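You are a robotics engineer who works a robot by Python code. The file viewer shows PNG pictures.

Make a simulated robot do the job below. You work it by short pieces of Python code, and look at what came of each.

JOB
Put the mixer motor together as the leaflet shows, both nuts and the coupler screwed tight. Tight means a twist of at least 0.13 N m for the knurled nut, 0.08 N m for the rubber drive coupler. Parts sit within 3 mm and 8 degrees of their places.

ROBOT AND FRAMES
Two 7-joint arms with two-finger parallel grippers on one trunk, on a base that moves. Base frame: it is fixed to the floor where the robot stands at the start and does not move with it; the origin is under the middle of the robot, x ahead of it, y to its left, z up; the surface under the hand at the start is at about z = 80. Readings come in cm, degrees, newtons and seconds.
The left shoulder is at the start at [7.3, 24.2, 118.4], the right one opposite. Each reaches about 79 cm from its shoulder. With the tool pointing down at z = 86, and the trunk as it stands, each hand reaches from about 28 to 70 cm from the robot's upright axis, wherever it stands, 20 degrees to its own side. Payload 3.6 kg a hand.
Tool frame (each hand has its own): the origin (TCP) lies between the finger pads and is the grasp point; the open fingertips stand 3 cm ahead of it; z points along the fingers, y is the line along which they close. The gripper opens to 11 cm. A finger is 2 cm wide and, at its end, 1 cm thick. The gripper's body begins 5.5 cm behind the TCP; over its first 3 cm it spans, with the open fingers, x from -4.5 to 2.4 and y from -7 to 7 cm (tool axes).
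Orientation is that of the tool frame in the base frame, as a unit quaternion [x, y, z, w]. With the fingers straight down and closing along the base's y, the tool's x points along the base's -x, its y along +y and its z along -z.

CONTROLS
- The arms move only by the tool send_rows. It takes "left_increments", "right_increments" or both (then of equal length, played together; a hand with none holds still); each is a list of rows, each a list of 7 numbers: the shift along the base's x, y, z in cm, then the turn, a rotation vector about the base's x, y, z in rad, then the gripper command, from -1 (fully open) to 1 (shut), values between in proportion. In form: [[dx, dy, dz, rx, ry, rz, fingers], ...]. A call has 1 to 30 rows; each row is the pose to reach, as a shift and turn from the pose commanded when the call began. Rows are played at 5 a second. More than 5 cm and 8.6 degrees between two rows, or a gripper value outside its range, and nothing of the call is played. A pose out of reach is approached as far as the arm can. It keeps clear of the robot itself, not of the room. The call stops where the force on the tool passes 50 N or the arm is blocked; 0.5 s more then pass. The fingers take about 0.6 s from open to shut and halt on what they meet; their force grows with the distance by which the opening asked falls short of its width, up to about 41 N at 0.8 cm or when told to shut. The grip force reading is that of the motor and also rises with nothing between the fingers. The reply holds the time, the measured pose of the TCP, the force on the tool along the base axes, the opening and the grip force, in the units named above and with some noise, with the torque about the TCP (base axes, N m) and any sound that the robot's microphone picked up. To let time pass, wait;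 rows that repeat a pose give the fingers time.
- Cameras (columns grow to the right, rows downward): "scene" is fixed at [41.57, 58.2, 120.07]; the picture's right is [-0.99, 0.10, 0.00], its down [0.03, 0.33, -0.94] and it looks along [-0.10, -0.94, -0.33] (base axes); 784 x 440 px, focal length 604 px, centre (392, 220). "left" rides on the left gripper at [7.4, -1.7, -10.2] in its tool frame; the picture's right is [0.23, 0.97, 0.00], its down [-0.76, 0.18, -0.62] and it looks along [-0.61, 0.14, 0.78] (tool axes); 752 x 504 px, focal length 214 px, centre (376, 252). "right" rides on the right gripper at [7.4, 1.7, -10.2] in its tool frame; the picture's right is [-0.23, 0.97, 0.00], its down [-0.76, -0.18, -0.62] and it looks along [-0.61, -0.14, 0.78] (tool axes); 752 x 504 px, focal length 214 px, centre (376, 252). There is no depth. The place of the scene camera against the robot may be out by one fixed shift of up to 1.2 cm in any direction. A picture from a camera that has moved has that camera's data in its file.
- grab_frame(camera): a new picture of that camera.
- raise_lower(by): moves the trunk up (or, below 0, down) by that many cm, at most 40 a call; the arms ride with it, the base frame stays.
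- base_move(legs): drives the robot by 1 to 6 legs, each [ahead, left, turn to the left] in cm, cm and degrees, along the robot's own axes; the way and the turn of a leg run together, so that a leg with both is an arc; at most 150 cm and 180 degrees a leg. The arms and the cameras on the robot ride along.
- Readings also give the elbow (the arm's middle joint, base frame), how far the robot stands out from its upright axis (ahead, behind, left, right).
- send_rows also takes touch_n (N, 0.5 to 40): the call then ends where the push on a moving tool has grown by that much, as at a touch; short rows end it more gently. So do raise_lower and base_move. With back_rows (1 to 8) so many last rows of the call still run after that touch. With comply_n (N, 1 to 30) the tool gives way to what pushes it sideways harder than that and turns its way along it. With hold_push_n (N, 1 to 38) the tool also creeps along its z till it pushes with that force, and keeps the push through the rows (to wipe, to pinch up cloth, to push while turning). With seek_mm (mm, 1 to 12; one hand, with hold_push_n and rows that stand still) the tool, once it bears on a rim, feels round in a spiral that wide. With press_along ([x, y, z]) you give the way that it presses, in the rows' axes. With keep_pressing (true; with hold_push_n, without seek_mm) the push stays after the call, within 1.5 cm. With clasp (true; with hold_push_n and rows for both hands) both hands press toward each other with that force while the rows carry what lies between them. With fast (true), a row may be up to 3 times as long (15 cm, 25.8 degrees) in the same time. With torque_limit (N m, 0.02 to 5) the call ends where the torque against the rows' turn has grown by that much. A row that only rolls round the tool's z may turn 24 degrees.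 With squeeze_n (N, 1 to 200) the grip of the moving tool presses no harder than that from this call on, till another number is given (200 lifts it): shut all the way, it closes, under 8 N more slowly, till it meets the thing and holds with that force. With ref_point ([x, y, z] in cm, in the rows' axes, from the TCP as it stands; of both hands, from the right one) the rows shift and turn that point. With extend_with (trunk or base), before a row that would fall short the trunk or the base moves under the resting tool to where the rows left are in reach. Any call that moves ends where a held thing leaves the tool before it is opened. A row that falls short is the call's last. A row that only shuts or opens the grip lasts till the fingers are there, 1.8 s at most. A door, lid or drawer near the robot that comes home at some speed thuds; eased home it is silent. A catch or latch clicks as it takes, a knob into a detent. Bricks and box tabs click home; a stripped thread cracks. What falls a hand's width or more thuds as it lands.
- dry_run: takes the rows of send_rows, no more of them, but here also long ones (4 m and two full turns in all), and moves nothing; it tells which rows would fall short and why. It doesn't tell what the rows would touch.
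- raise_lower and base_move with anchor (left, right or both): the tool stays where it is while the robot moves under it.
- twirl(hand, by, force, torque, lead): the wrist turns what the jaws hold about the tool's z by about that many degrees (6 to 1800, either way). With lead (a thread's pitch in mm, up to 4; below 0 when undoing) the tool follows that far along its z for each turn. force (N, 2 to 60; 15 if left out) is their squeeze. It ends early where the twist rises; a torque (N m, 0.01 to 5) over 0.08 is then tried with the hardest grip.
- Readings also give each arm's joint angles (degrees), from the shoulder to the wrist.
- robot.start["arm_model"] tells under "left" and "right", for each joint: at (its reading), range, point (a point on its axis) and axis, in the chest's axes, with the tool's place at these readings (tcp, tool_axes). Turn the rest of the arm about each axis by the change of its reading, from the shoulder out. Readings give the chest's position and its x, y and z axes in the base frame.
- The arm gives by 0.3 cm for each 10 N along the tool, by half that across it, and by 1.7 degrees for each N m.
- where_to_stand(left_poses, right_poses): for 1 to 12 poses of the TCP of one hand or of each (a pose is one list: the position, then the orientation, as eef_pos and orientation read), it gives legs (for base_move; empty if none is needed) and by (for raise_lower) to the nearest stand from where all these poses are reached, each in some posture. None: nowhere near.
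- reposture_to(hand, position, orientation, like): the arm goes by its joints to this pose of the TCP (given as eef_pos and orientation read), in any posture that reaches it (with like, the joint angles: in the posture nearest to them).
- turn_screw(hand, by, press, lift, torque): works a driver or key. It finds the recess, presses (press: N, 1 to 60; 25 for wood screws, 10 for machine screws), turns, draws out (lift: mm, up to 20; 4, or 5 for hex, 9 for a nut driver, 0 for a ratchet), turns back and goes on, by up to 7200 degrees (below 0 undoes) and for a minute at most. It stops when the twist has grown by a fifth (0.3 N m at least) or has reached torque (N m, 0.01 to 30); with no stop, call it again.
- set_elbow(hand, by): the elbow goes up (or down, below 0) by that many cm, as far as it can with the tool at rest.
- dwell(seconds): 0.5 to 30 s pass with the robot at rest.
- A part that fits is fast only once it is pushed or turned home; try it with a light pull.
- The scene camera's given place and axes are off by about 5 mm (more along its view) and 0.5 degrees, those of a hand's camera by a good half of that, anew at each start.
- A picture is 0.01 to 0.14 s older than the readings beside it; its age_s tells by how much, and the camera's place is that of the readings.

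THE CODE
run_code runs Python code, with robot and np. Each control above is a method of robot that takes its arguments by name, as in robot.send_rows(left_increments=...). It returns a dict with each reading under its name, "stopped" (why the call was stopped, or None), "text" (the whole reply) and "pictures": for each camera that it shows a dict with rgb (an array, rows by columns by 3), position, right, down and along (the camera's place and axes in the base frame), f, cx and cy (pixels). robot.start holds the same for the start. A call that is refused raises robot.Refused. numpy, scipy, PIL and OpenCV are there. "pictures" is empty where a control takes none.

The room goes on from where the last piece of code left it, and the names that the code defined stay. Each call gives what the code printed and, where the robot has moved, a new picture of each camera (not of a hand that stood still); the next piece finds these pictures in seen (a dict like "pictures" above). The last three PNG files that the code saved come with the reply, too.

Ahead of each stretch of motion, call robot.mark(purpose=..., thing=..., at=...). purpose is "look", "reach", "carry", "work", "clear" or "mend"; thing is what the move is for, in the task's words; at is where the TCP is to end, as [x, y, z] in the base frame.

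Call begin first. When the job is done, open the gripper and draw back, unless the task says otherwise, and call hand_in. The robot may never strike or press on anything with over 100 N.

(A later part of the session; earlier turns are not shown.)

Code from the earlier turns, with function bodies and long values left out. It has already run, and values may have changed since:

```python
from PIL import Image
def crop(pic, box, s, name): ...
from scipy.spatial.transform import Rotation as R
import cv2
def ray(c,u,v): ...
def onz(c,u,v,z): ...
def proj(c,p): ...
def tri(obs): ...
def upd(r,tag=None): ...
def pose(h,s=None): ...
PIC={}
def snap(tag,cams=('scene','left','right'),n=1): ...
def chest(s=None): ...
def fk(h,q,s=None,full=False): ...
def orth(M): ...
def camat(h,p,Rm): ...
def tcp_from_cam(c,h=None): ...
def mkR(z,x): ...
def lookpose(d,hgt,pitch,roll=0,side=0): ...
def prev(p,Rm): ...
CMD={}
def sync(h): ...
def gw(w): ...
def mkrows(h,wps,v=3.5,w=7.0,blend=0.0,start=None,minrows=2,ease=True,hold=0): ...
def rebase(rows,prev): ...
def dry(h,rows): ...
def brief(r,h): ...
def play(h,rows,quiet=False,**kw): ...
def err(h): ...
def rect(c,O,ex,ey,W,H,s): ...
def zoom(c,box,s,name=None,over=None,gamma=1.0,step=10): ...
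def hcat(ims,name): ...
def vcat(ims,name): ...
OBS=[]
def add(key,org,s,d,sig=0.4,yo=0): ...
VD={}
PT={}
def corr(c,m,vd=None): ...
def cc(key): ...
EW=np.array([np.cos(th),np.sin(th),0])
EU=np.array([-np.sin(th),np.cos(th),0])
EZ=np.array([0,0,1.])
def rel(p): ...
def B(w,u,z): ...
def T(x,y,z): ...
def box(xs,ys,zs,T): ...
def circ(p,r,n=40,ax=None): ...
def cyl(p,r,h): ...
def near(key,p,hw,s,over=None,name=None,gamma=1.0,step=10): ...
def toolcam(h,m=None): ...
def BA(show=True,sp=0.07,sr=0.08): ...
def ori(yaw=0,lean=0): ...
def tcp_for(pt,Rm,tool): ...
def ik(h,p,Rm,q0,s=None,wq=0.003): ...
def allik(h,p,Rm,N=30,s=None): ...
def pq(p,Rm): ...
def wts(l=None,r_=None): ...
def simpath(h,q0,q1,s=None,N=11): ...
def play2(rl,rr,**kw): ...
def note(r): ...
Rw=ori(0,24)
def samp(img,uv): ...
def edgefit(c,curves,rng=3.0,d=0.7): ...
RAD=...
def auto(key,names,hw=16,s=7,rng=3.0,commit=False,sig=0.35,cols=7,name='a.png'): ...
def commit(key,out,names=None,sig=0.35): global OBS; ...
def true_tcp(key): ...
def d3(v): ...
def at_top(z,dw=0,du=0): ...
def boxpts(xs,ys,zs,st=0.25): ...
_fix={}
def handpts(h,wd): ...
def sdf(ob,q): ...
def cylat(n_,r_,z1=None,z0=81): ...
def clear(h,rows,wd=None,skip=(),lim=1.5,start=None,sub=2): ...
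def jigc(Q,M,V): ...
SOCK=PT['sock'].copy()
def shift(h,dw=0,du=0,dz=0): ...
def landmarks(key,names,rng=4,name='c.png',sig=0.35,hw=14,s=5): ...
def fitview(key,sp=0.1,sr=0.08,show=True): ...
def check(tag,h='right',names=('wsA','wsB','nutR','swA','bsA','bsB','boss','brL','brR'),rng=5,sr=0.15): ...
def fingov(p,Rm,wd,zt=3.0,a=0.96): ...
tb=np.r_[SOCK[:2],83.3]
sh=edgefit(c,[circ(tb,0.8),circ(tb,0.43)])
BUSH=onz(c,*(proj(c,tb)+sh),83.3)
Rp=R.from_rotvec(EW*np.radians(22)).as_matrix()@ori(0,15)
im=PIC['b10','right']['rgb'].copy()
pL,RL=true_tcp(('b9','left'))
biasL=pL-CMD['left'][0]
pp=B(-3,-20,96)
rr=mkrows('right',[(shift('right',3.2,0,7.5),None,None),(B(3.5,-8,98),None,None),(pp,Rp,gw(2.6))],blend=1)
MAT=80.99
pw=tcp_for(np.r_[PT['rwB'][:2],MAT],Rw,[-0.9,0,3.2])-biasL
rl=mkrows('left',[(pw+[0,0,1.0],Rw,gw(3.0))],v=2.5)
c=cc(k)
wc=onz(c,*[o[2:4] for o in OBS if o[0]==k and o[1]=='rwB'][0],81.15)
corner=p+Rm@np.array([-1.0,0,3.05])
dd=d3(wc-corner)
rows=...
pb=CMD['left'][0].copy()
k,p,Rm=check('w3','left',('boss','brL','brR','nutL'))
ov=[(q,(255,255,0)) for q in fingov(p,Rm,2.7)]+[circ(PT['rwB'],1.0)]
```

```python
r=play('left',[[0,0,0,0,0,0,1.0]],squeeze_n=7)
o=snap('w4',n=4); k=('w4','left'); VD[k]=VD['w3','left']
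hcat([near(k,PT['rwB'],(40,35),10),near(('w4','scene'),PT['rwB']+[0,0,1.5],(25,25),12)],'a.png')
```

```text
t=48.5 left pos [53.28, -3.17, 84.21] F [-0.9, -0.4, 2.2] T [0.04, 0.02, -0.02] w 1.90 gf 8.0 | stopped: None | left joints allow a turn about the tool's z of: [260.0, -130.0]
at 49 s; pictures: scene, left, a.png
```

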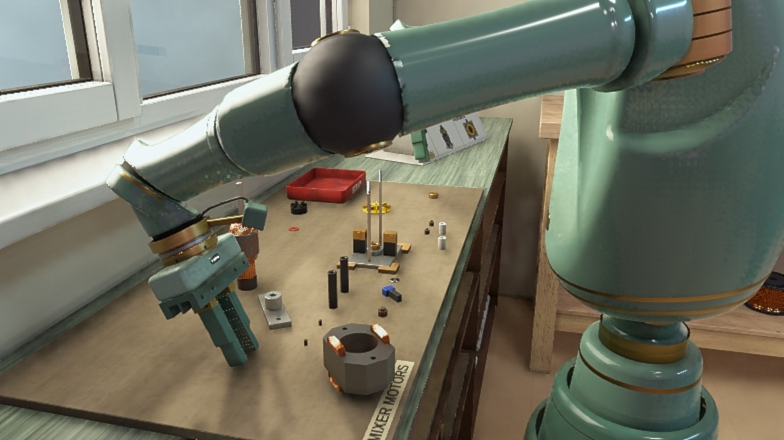

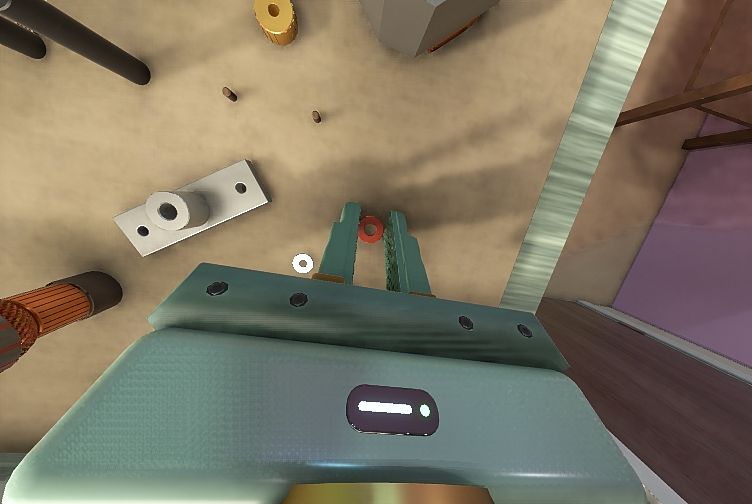

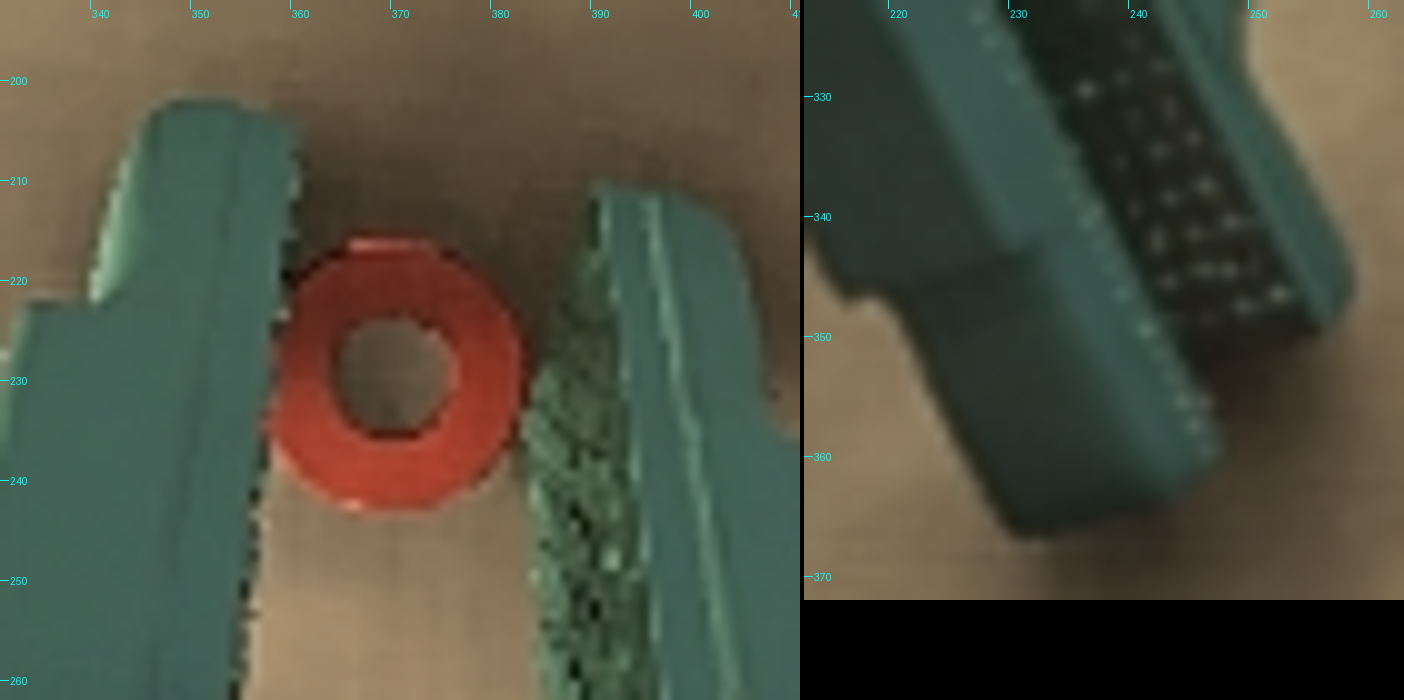

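```python
def handpts(h,wd):
    d=dict(_fix[h]); o=wd/2
    d['tip']=np.vstack([boxpts((-1.1,1.1),(s*o,s*(o+1.05)),(0.4,3.2),0.15) for s in(-1,1)])
    d['fing']=np.vstack([boxpts((-1.15,1.15),(s*o,s*(o+1.75)),(-4,0.7),0.2) for s in(-1,1)])
    d['carr']=np.vstack([boxpts((-1.35,1.35),(s*o,s*(o+2.3)),(-5.5,-3.9),0.25) for s in(-1,1)])
    return d
def heldpt(key,pt_guess,rads,p,Rm,rng=3):
    c=cc(key); sh=edgefit(c,[circ(pt_guess,r_) for r_ in rads],rng); q=onz(c,*(proj(c,pt_guess)+sh),pt_guess[2]); return q,Rm.T@(q-p)
k=('w4','left'); p,Rm=true_tcp(k)
q,holdW=heldpt(k,np.r_[PT['rwB'][:2],81.15],(1.0,0.45),p,Rm); print(rel(q),holdW)
biasL=p-CMD['left'][0]; print(d3(biasL))
def at_w(z,dw=0,du=0): return tcp_for(np.r_[BUSH[:2],z]+dw*EW+du*EU,Rw,holdW)-biasL
rows=np.vstack([[0,0,0.15,0,0,0,1],[0,0,0.5,0,0,0,1]])
rest=mkrows('left',[(shift('left',-0.5,0,5),None,None),(at_w(96.8,0.5,12),Rw,None),(at_w(96.8,0.4,0),None,None),(at_w(84.3,0.1,0),None,None)],v=3.0,blend=1.0)
rows=np.vstack([rows,rest[1:]])
print(clear('left',rows,1.9),dry('left',rows))
print(clear('left',np.array([[0,0,0,0,0,0,gw(2.4)]]),1.9,start=(at_w(83.45)+biasL,Rw)))
robot.mark(purpose='carry',thing='red washer',at=at_w(83.45).tolist())
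```

```text
[ 7.495 32.771 81.15 ] [-0.937  0.024  3.115]
[0.18  0.024 0.081]
[(-0.04, ('mat', 'tip'), 0.0), (0.22, ('holdN', 'tip'), 20.0), (0.28, ('rodR', 'body'), 21.0), (0.29, ('rodL', 'body'), 21.0), (0.45, ('rodR', 'fing'), 17.5), (0.51, ('rodL', 'fing'), 21.0), (0.6, ('rodR', 'carr'), 21.0), (0.61, ('rodL', 'carr'), 21.0), (0.62, ('holdF', 'tip'), 21.0), (0.75, ('holdF', 'fing'), 21.0), (0.93, ('rodL', 'tip'), 16.5), (1.15, ('rodR', 'tip'), 17.0), (1.47, ('sock', 'tip'), 21.0)] every row is in reach
[(0.23, ('rodL', 'fing'), 1.0), (0.23, ('rodR', 'fing'), 1.0), (0.25, ('holdN', 'tip'), 0.5), (0.28, ('holdF', 'fing'), 0.0), (0.31, ('holdF', 'tip'), 0.0), (0.36, ('rodL', 'body'), 0.0), (0.36, ('rodR', 'body'), 0.0), (0.67, ('rodL', 'carr'), 1.0), (0.67, ('rodR', 'carr'), 1.0), (0.71, ('sock', 'tip'), 1.0), (0.93, ('rodL', 'tip'), 1.0), (0.93, ('rodR', 'tip'), 1.0), (1.13, ('holdN', 'fing'), 0.5)]
at 49 s; pictures: scene
```

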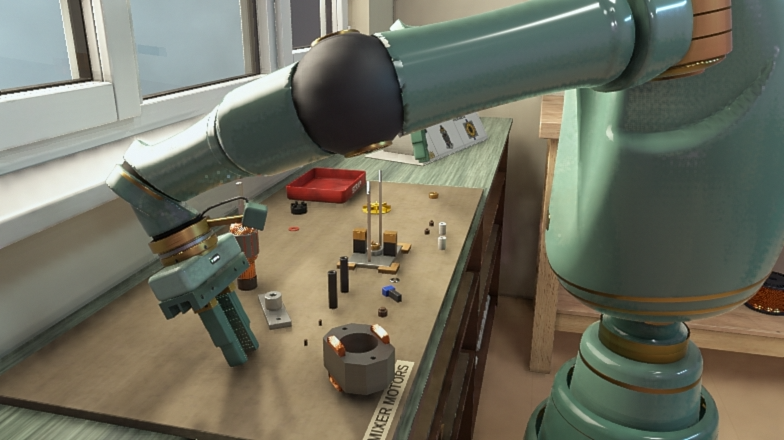

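```python
rows=np.vstack([[0,0,0.15,0,0,0,1],[0,0,0.5,0,0,0,1]])
rest=mkrows('left',[(shift('left',-0.5,0,5),None,None),(at_w(96.8,0.5,12),Rw,None),(at_w(96.8,0.4,0),None,None),(at_w(86.3,0.25,0),None,None)],v=3.0,blend=1.0)
rows=np.vstack([rows,rest[1:]])
r=play('left',rows)
RAD.update(brL=(0.28,),brR=(0.28,),boss=(1.05,0.45),wsA=(0.62,0.27),wsB=(0.62,0.27))
k,p,Rm=check('w5','left',('wsA','wsB','nutR','swA','bsA','bsB','boss','brL','brR','fan'))
wp=p+Rm@holdW
ov=[circ(BUSH,0.8),circ(BUSH,0.43),(circ(wp,1.0),(0,0,255)),(circ(wp,0.45),(0,0,255))]
print(d3(wp-BUSH))
hcat([near(k,wp,(60,55),7,ov),near(k,wp,(26,30),12)],'a.png')
```

```text
t=53.6 left pos [35.73, -31.45, 89.48] F [0.2, -0.2, -0.4] T [0.0, -0.01, 0.02] w 1.91 gf 7.7 | stopped: None | left joints allow a turn about the tool's z of: [310.0, -100.0]
('w5', 'left') vd [-0.02  -0.021  0.093] {'wsA': [0.2, -0.1], 'wsB': [-0.1, -0.2], 'swA': [0.4, -0.1], 'bsA': [-0.2, -0.2], 'bsB': [0.0, 0.0], 'boss': [0.3, 0.3], 'brL': [-0.0, 0.6], 'brR': [-5.2, -1.5], 'fan': [-0.0, 1.8]}
bias [0.051 0.219 0.133] [-0.14   0.288 -0.013]
[0.105 0.187 3.053]
at 54 s; pictures: scene, left, c.png, a.png
```

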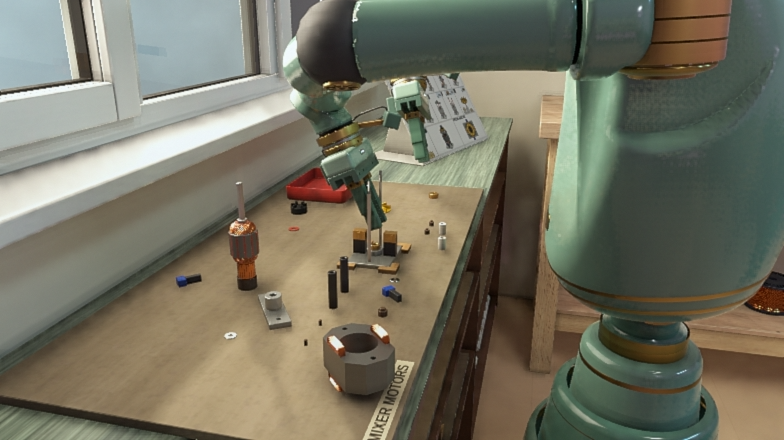

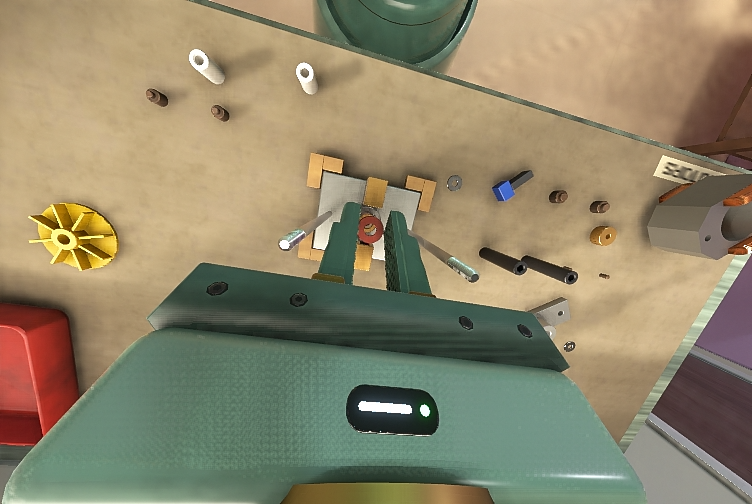

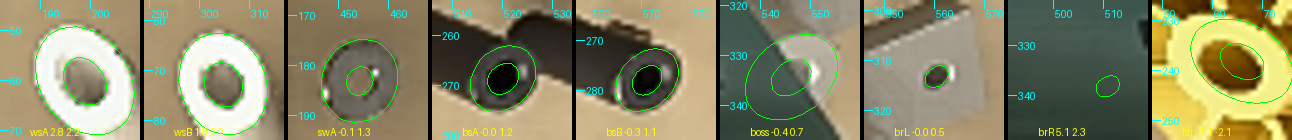

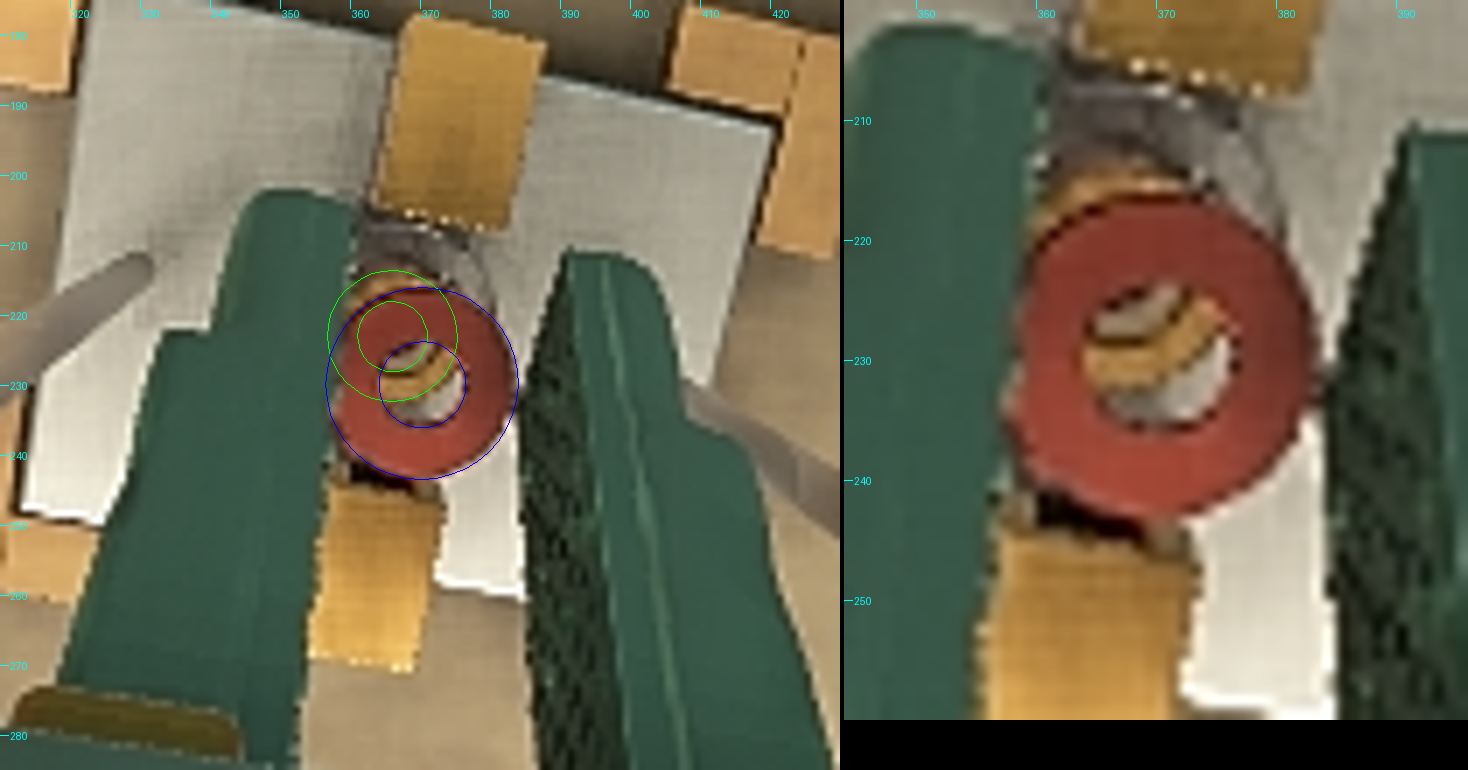

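```python
OBS[:]=[o for o in OBS if not(o[0]==k and o[1] in('brR','fan','boss'))]
p,Rm=fitview(k,sr=0.15); wp=p+Rm@holdW; dd=d3(wp-BUSH); print(dd)
MASK={'left':np.array([[0,504],[0,470],[120,335],[145,310],[125,295],[195,255],[255,255],[335,192],[420,205],[450,285],[535,300],[575,370],[650,490],[650,504]]),
      'right':np.array([[105,504],[110,460],[180,355],[205,300],[300,280],[335,200],[415,192],[450,255],[535,248],[580,310],[695,450],[690,504]])}
def landmarks(key,names,rng=4,name='c.png',sig=0.35,hw=14,s=5):
    c=cc(key); ok=[]
    for n_ in names:
        u,v=proj(c,PT[n_]); 
        if (PT[n_]-c['position'])@c['along']>2 and 12<u<740 and 10<v<495 and cv2.pointPolygonTest(MASK[key[1]].astype(np.float32),(float(u),float(v)),True)<-4: ok.append(n_)
    ob=auto(key,ok,hw=hw,s=s,rng=rng,name=name,cols=12); commit(key,ob,sig=sig); return ob
rows=mkrows('left',[(shift('left',-dd[0]+0.03,-dd[1],-0.4),None,None),(shift('left',-dd[0],-dd[1],83.75-wp[2]),None,None)],v=0.5,ease=False)
r=play('left',rows,touch_n=2.5)
LM=('wsA','wsB','nutR','swA','bsA','bsB','boss','brL','brR','nutL','stR','stL')
k,p,Rm=check('w6','left',LM)
wp=p+Rm@holdW
ov=[circ(BUSH,0.8),circ(BUSH,0.43),(circ(wp,1.0),(0,0,255)),(circ(wp,0.45),(0,0,255))]
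print(d3(wp-BUSH))
hcat([near(k,wp,(26,30),13,ov),near(k,wp,(26,30),13,gamma=0.7)],'a.png')
```

```text
('w5', 'left') vd [-0.058 -0.076  0.081] {'wsA': [-0.1, 0.1], 'wsB': [-0.1, 0.0], 'swA': [0.5, -0.0], 'bsA': [-0.0, -0.2], 'bsB': [0.0, -0.1], 'brL': [-0.1, 0.3]}
[0.086 0.159 3.047]
t=55.3 left pos [35.53, -31.77, 86.9] F [-0.6, 0.0, 0.0] T [-0.02, -0.01, -0.01] w 1.91 gf 7.8 | stopped: None | left joints allow a turn about the tool's z of: [300.0, -100.0]
('w6', 'left') vd [ 0.024 -0.099  0.127] {'wsA': [-0.0, 0.1], 'wsB': [-0.1, -0.1], 'swA': [0.5, -0.0], 'bsA': [-0.1, -0.0], 'bsB': [-0.1, 0.0], 'boss': [0.1, 0.0], 'brL': [-0.2, 0.3], 'nutL': [-0.0, -0.2]}
bias [0.001 0.143 0.12 ] [-0.07   0.183 -0.077]
[-0.026 -0.043  0.443]
at 55 s; pictures: scene, left, c.png, a.png
```

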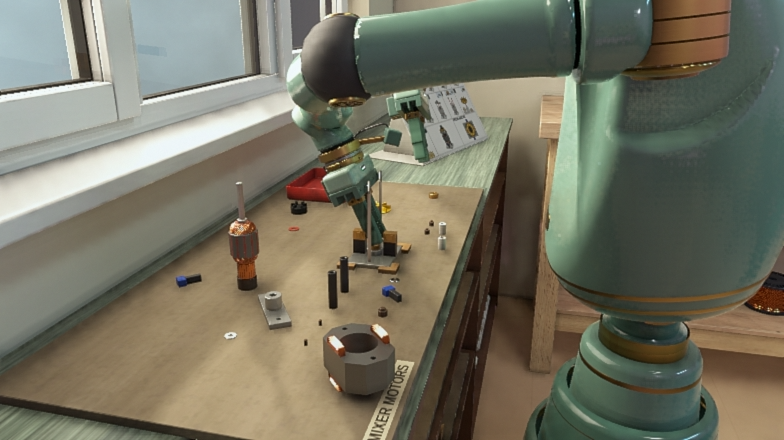

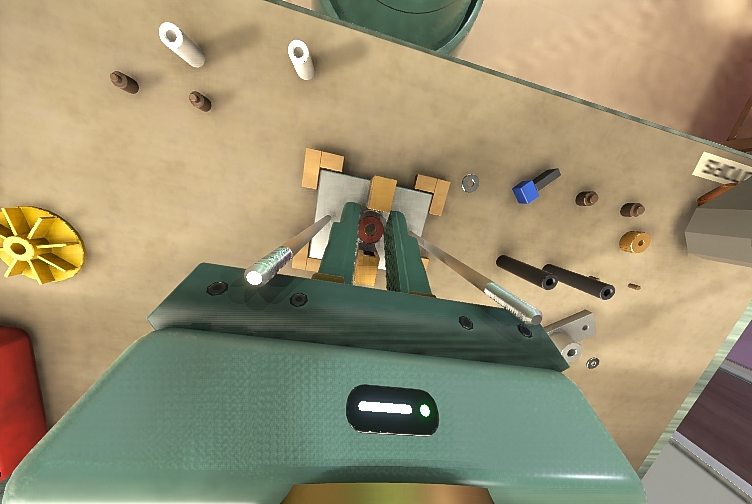

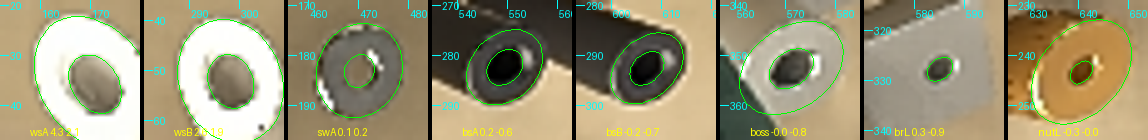

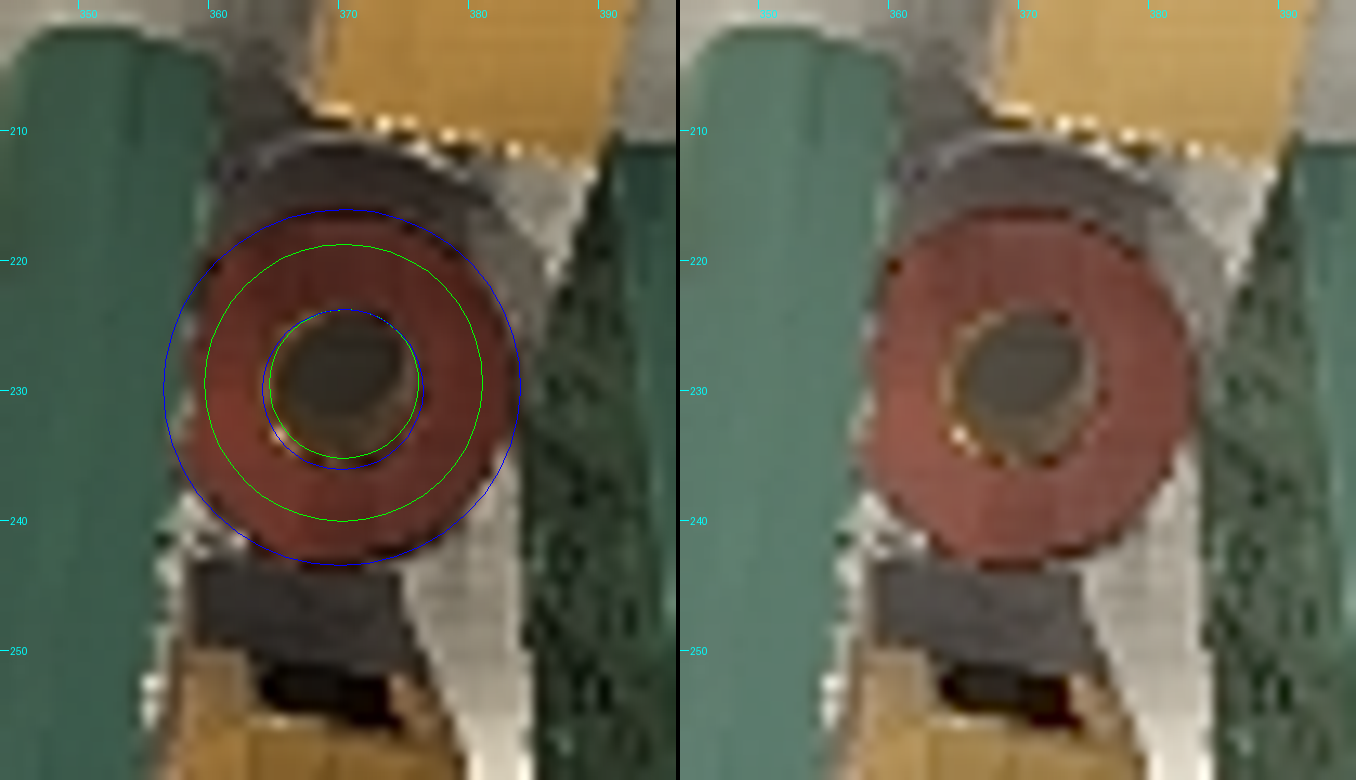

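```python
rows=mkrows('left',[(shift('left',0.02,0.02,-0.28),None,None)],v=0.1,ease=False)
r=play('left',rows,touch_n=1.5)
g=gw(2.4)
robot.mark(purpose='clear',thing='red washer',at=shift('left',0.8,0,4).tolist())
rows=mkrows('left',[(shift('left',0,0,0.6),None,g),(shift('left',0.9,0,4.0),None,g)],v=1.2); rows[:,6]=g
rows=np.vstack([[0,0,0,0,0,0,g],rows])
r=play('left',rows)
k,p,Rm=check('w7','left',LM)
c=cc(k); wt=BUSH+[0,0,0.16]
q,_=heldpt(k,wt,(1.0,0.45),p,Rm); print('washer',rel(q),'bush',rel(BUSH))
ov=[circ(BUSH,0.43),(circ(q,1.0),(0,0,255))]
hcat([near(k,q,(26,30),12,ov),near(k,q,(26,30),12,gamma=0.7),near(('w7','scene'),q,(14,22),14)],'a.png')
```

```text
t=56.7 left pos [35.62, -31.8, 86.82] F [-0.3, -0.8, 1.5] T [0.02, 0.02, 0.0] w 1.90 gf 8.5 | stopped: stopped in row 3 (left hand): the force on the tool changed by as much as was asked; the commanded pose now lies on the row's line, as far along as the tool got | left joints allow a turn about the tool's z of: [300.0, -100.0] / stopped in row 3 (left hand): the force on the tool changed by as much as was asked; the commanded pose now lies on the row's line, as far along as the tool got
t=58.8 left pos [36.41, -31.89, 90.79] F [0.2, 0.0, -0.1] T [-0.03, 0.01, -0.01] w 2.42 gf 0.0 | stopped: None | left joints allow a turn about the tool's z of: [310.0, -90.0]
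('w7', 'left') vd [-0.025 -0.101  0.025] {'wsA': [-0.0, -0.2], 'wsB': [-0.0, 0.1], 'swA': [0.5, 0.0], 'bsA': [-0.2, -0.0], 'bsB': [-0.1, 0.1], 'brL': [-0.1, 0.2], 'nutL': [-0.3, -0.1], 'stR': [0.2, -0.2]}
bias [0.109 0.01  0.096] [0.038 0.004 0.02 ]
washer [ 0.08 -0.08 83.46] bush [ 0.124  0.02  83.3  ]
at 59 s; pictures: scene, left, c.png, a.png
```

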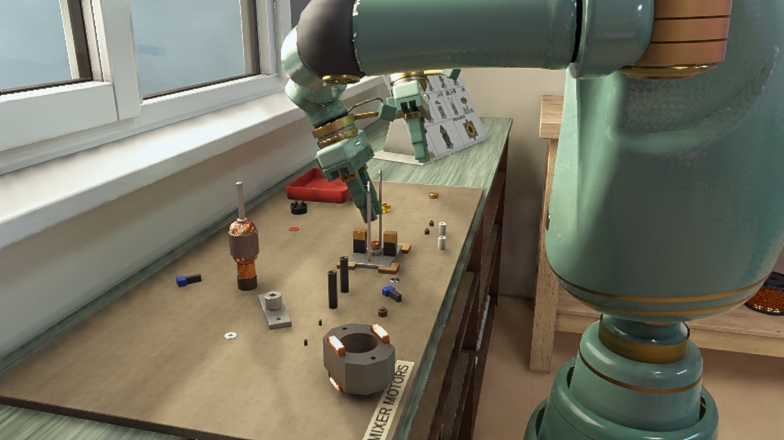

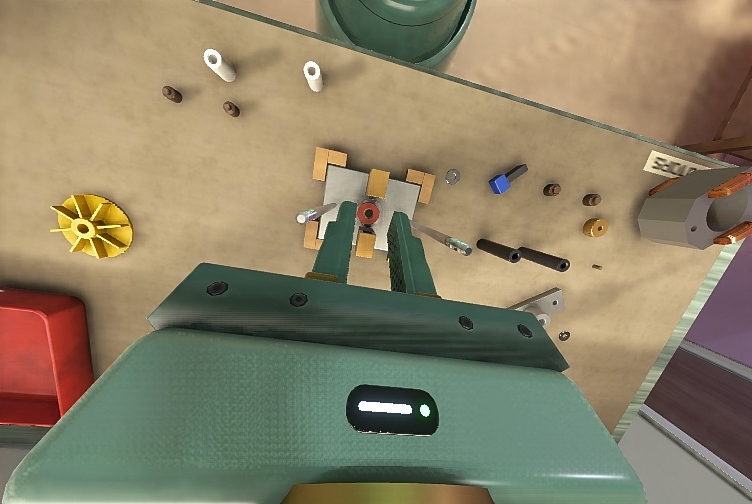

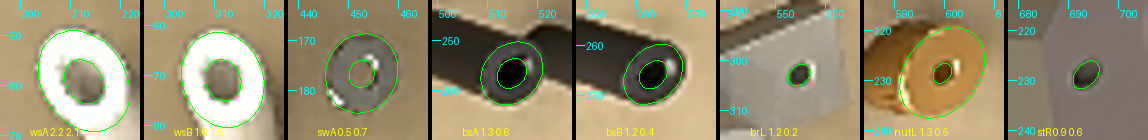

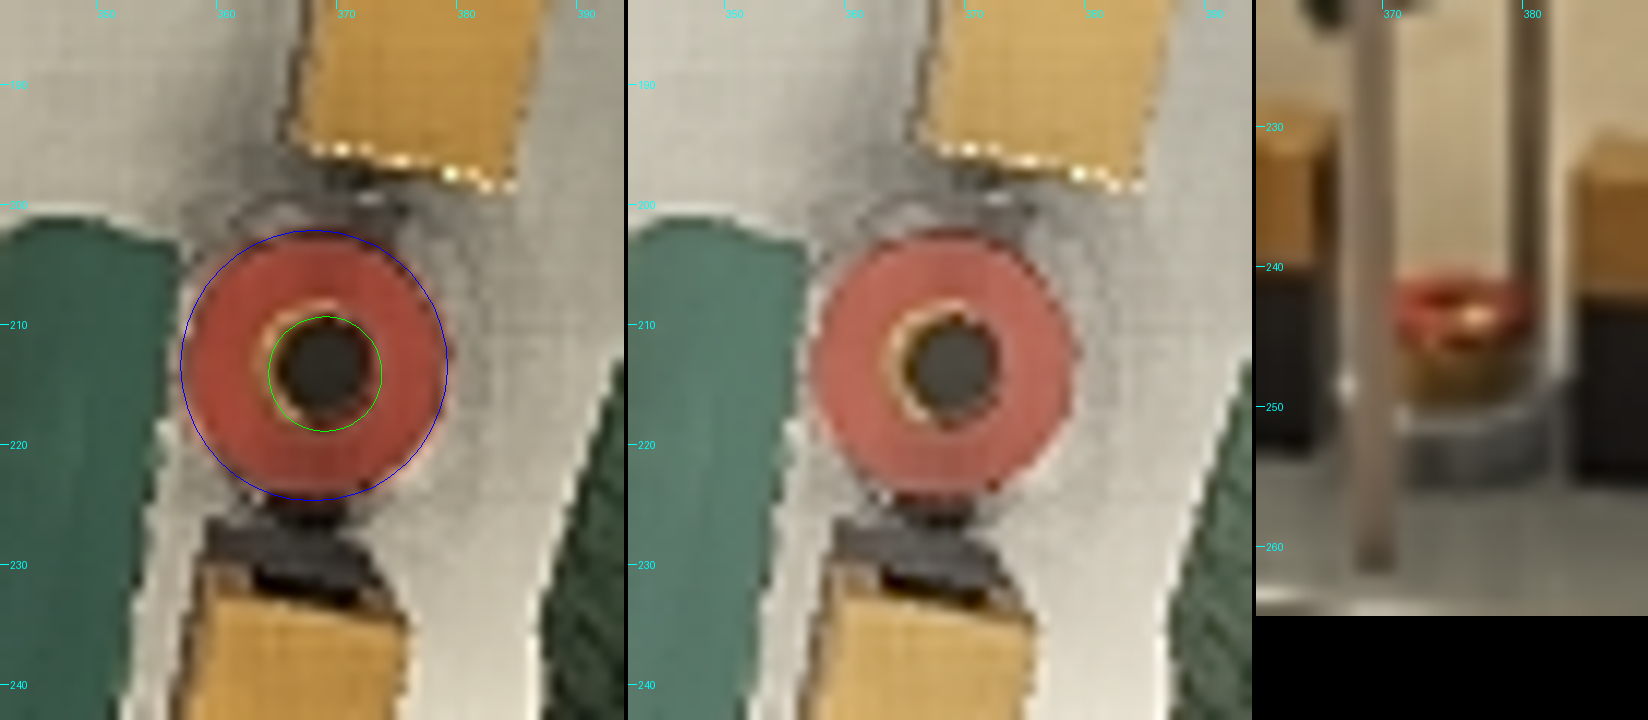

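```python
WASH=q.copy()
def rotor_ov(top,ax=np.array([0,0,1.]),stand=False):
    A=mkR(ax,EW); o=[]
    for r_,d in((0.4,0),(0.4,5.0),(0.65,5.0),(1.95,6.9),(1.95,10.3),(1.25,11.6),(1.25,14.0),(0.4,15.45)): o.append(circ(top-ax*d,r_,ax=A))
    if stand: o+=[(circ(np.r_[top[:2],81.0],1.35),(255,0,0)),(circ(np.r_[top[:2],82.5],1.35),(255,0,0))]
    return o
top=PT['rotor']; ov=rotor_ov(top,stand=True)
landmarks(('w7','right'),LM,name=None); fitview(('w7','right'))
hcat([near(('S','scene'),top-[0,0,7.7],(22,60),9,ov),near(('S','scene'),top-[0,0,7.7],(22,60),9)],'a.png')
vcat([near(('w1','left'),top-[0,0,5.5],(110,48),7,ov),near(('w7','right'),top-[0,0,7],(75,30),10,ov)],'b.png')
```

```text
('w7', 'right') vd [-0.039 -0.095 -0.029] {'wsA': [-0.1, -0.1], 'wsB': [-0.1, 0.0], 'nutR': [0.0, 0.1], 'swA': [0.0, -0.1], 'bsA': [-0.3, -0.8], 'bsB': [-0.2, -0.2], 'boss': [1.2, 2.4], 'brL': [2.9, 0.1], 'brR': [-1.7, -3.9], 'nutL': [-0.3, -0.0], 'stR': [-0.2, -0.0], 'stL': [4.0, 3.1]}
at 59 s; pictures: a.png, b.png
```

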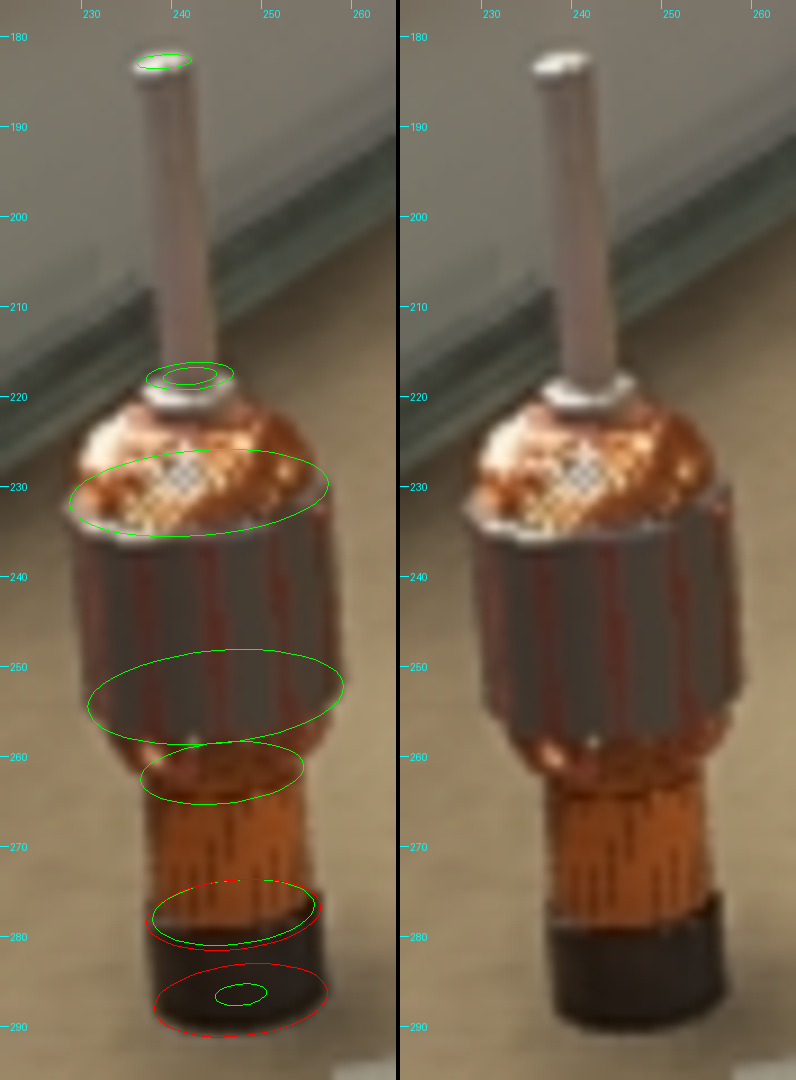

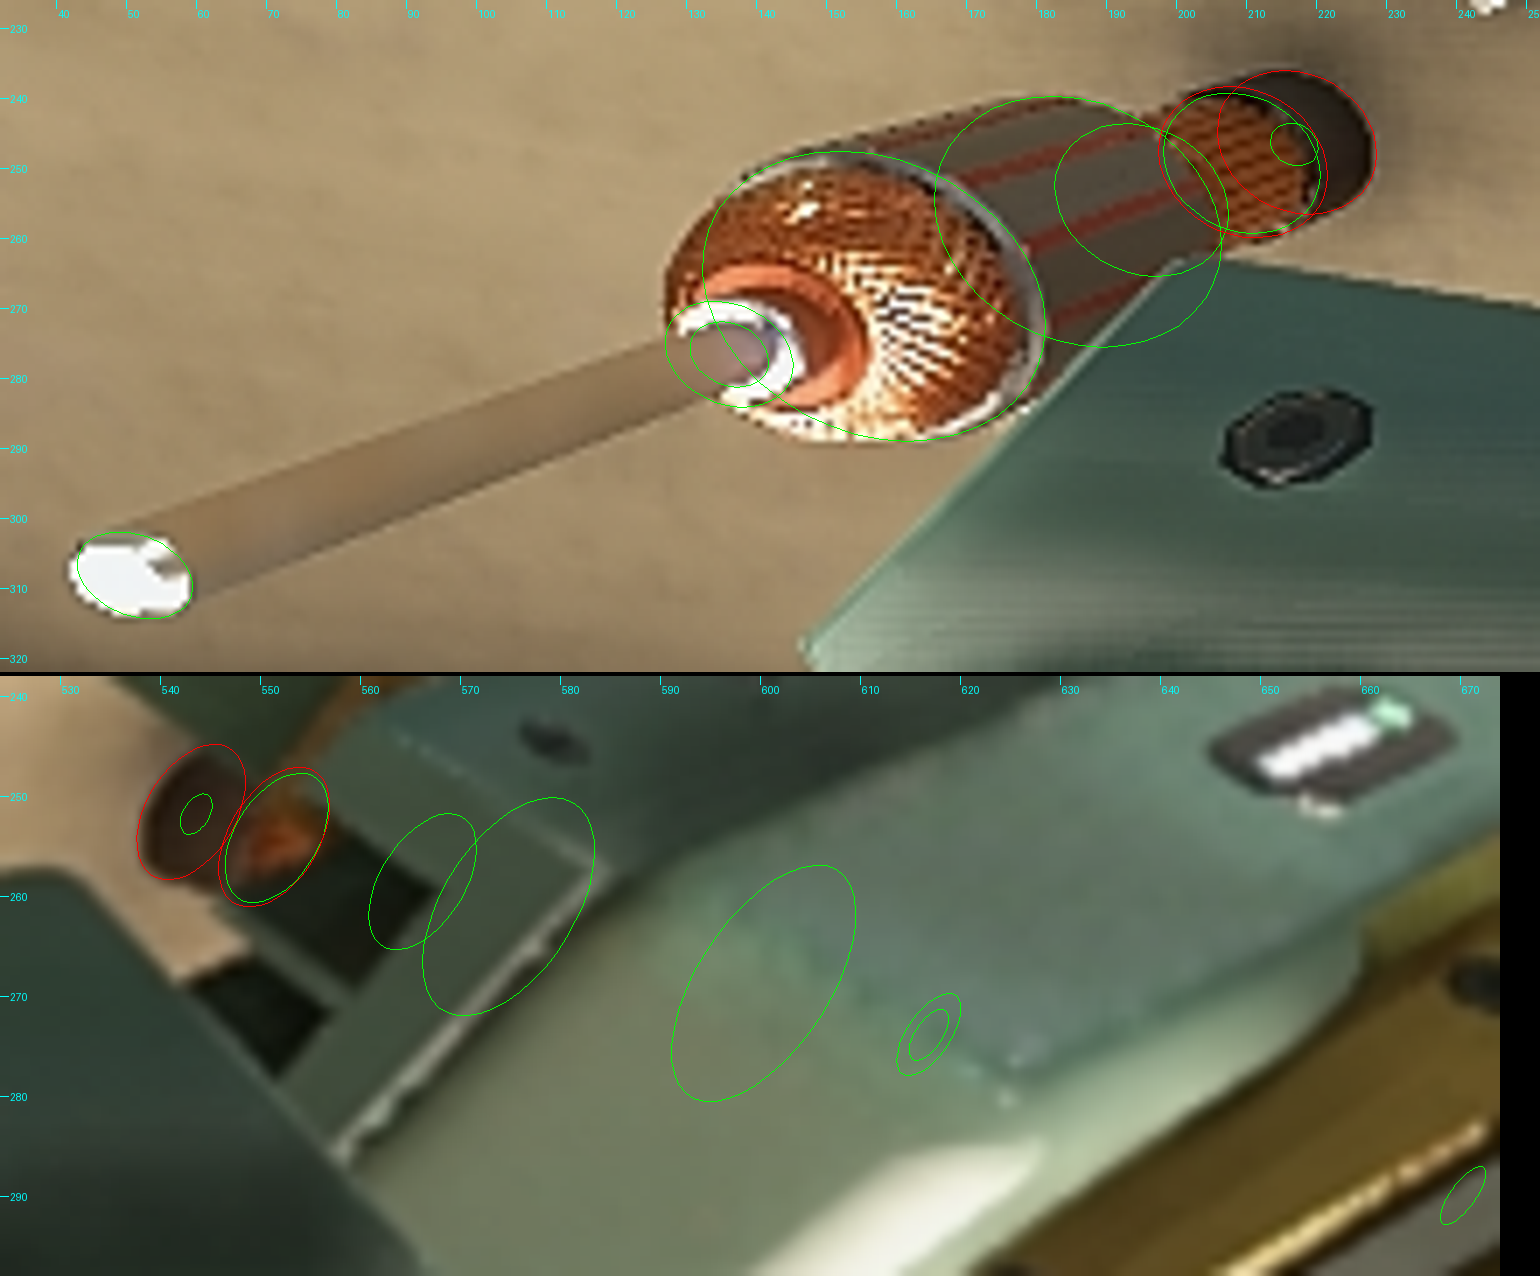

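```python
_fv=fitview
def fitview(key,sp=0.12,sr=0.12,show=True):
    for it in range(4):
        _fv(key,sp,sr,False); c=cc(key); g=[o for o in OBS if o[0]==key]
        rs=[np.linalg.norm(proj(c,PT[o[1]])-[o[2],o[3]]) for o in g]
        if len(g)>3 and max(rs)>1.2: OBS.remove(g[int(np.argmax(rs))])
        else: break
    return _fv(key,sp,sr,show)
fitview(('w7','right'))
R0=ori(0,0)
biasL=np.array([0.,0,0])+0.1*EW+0.09*EZ
pr=np.r_[PT['rotor'][:2],95.6]-biasL
rows=mkrows('left',[(shift('left',3.0,0,7.2),None,None),(B(9,10,103),ori(0,8),gw(2.8)),(pr+[0,0,6],R0,None),(pr,None,None)],v=3.0,blend=1.2)
print(len(rows),clear('left',rows),dry('left',rows))
robot.mark(purpose='reach',thing='rotor',at=pr.tolist())
r=play('left',rows)
k,p,Rm=check('r1','left',LM)
print('shaft - tcp',d3(PT['rotor']-p))
ov=rotor_ov(PT['rotor'],stand=True)
hcat([near(k,PT['rotor']-[0,0,5],(55,60),7,ov),near(('r1','scene'),PT['rotor']-[0,0,4],(35,60),7,ov)],'a.png')
```

```text
('w7', 'right') vd [-0.042 -0.07  -0.027] {'wsA': [-0.1, -0.0], 'wsB': [-0.1, 0.1], 'nutR': [-0.0, 0.0], 'swA': [0.2, 0.0], 'bsA': [-0.1, -0.6], 'bsB': [-0.0, -0.0], 'nutL': [-0.1, 0.1], 'stR': [0.2, 0.2]}
14 [(0.2, ('rodR', 'fing'), 0.0), (0.27, ('rodL', 'fing'), 0.0), (0.76, ('rotor', 'tip'), 11.5), (0.89, ('rodR', 'tip'), 0.0), (0.96, ('rodL', 'tip'), 0.0), (0.98, ('rotor', 'fing'), 12.5), (1.01, ('rotorB', 'tip'), 14.0), (1.43, ('rodL', 'carr'), 0.0), (1.43, ('rodR', 'carr'), 0.0)] every row is in reach
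t=61.9 left pos [54.27, -22.3, 95.38] F [0.0, -1.0, 0.6] T [0.02, -0.04, 0.0] w 2.82 gf 0.1 | stopped: None | left joints allow a turn about the tool's z of: [270.0, -110.0]
('r1', 'left') vd [-0.067 -0.056 -0.063] {'boss': [0.1, -0.2], 'brL': [-0.1, 0.2], 'brR': [0.0, -0.0]}
bias [ 0.009 -0.054 -0.029] [-0.14  -0.141  0.09 ]
shaft - tcp [0.091 0.054 1.059]
at 62 s; pictures: scene, left, c.png, a.png
```

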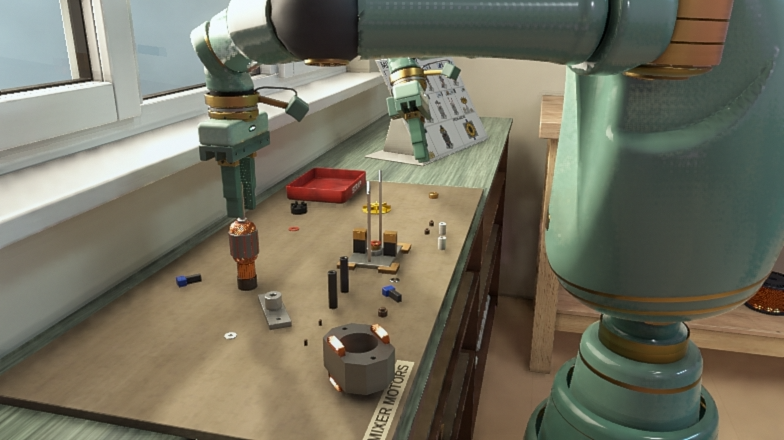

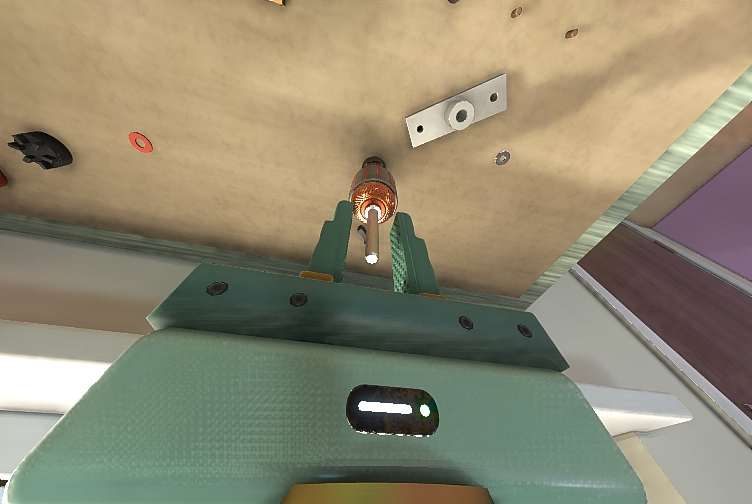

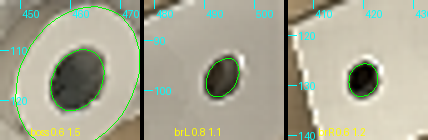

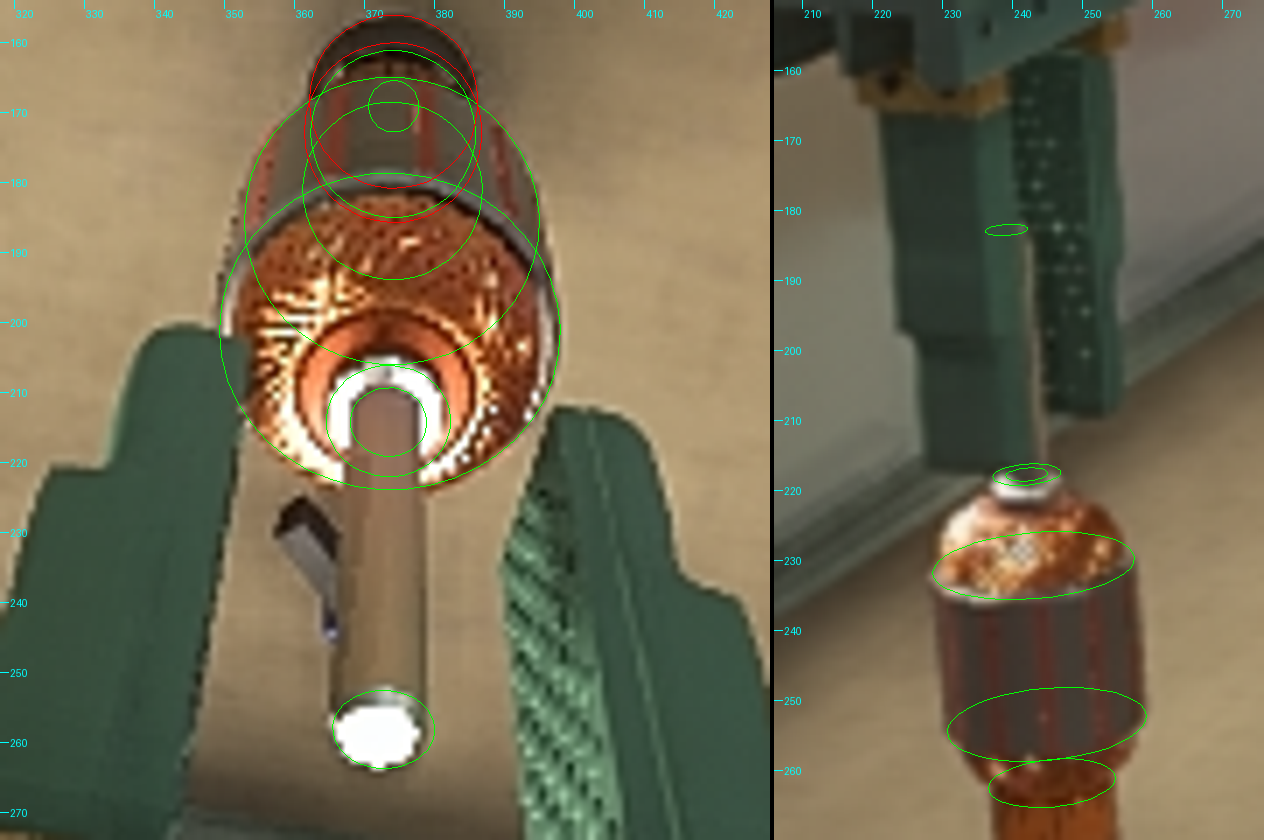

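```python
rows=mkrows('left',[(shift('left',0.08,0.03,0),None,None)],minrows=1)
rows=np.vstack([rows,[*rows[-1,:6],1.0]])
r=play('left',rows,squeeze_n=40)
pgrip=CMD['left'][0].copy()
robot.mark(purpose='carry',thing='rotor',at=(np.r_[BUSH[:2],96.4]).tolist())
rows=mkrows('left',[(shift('left',0,0,6.0),None,None)],v=1.3)
r=play('left',rows)
k,p,Rm=check('r2','left',LM+('swB','rwA'))
top=PT['rotor']+(p-true_tcp(('r1','left'))[0])-0.08*EW-0.03*EU; print(rel(top))
ov=rotor_ov(top)
hcat([near(('r2','scene'),top-[0,0,10],(25,75),7,ov),near(('r2','scene'),top-[0,0,10],(25,75),7),near(k,top-[0,0,5],(45,60),7,ov)],'a.png')
landmarks(('r2','right'),LM,name=None); fitview(('r2','right'))
near(('r2','right'),top-[0,0,10],(85,30),9,ov,'b.png')
```

```text
t=63.0 left pos [54.39, -22.3, 95.48] F [0.4, -0.2, 0.0] T [0.03, -0.02, 0.02] w 0.75 gf 41.0 | stopped: None | left joints allow a turn about the tool's z of: [270.0, -110.0]
t=64.8 left pos [54.33, -22.26, 101.59] F [0.2, 0.0, -4.4] T [0.03, 0.01, -0.01] w 0.75 gf 40.9 | stopped: None | left joints allow a turn about the tool's z of: [290.0, -110.0]
('r2', 'left') vd [-0.015 -0.057 -0.048] {'boss': [0.1, -0.2], 'brL': [-0.1, 0.1], 'brR': [0.1, -0.0], 'swB': [-0.1, 0.1], 'rwA': [-0.0, -0.0]}
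bias [-0.021 -0.006  0.153] [-0.233 -0.14   0.092]
[ 14.974  15.071 102.722]
('r2', 'right') vd [ 0.025 -0.073 -0.029] {'wsA': [-0.1, 0.0], 'wsB': [-0.0, -0.0], 'nutR': [-0.0, 0.0], 'swA': [0.0, 0.4], 'bsA': [0.0, -0.5], 'bsB': [-0.1, 0.1], 'boss': [0.5, -0.2], 'brR': [-0.2, 0.0], 'nutL': [-0.2, 0.1], 'stR': [0.1, 0.1]}
at 65 s; pictures: scene, left, c.png, a.png, b.png
```

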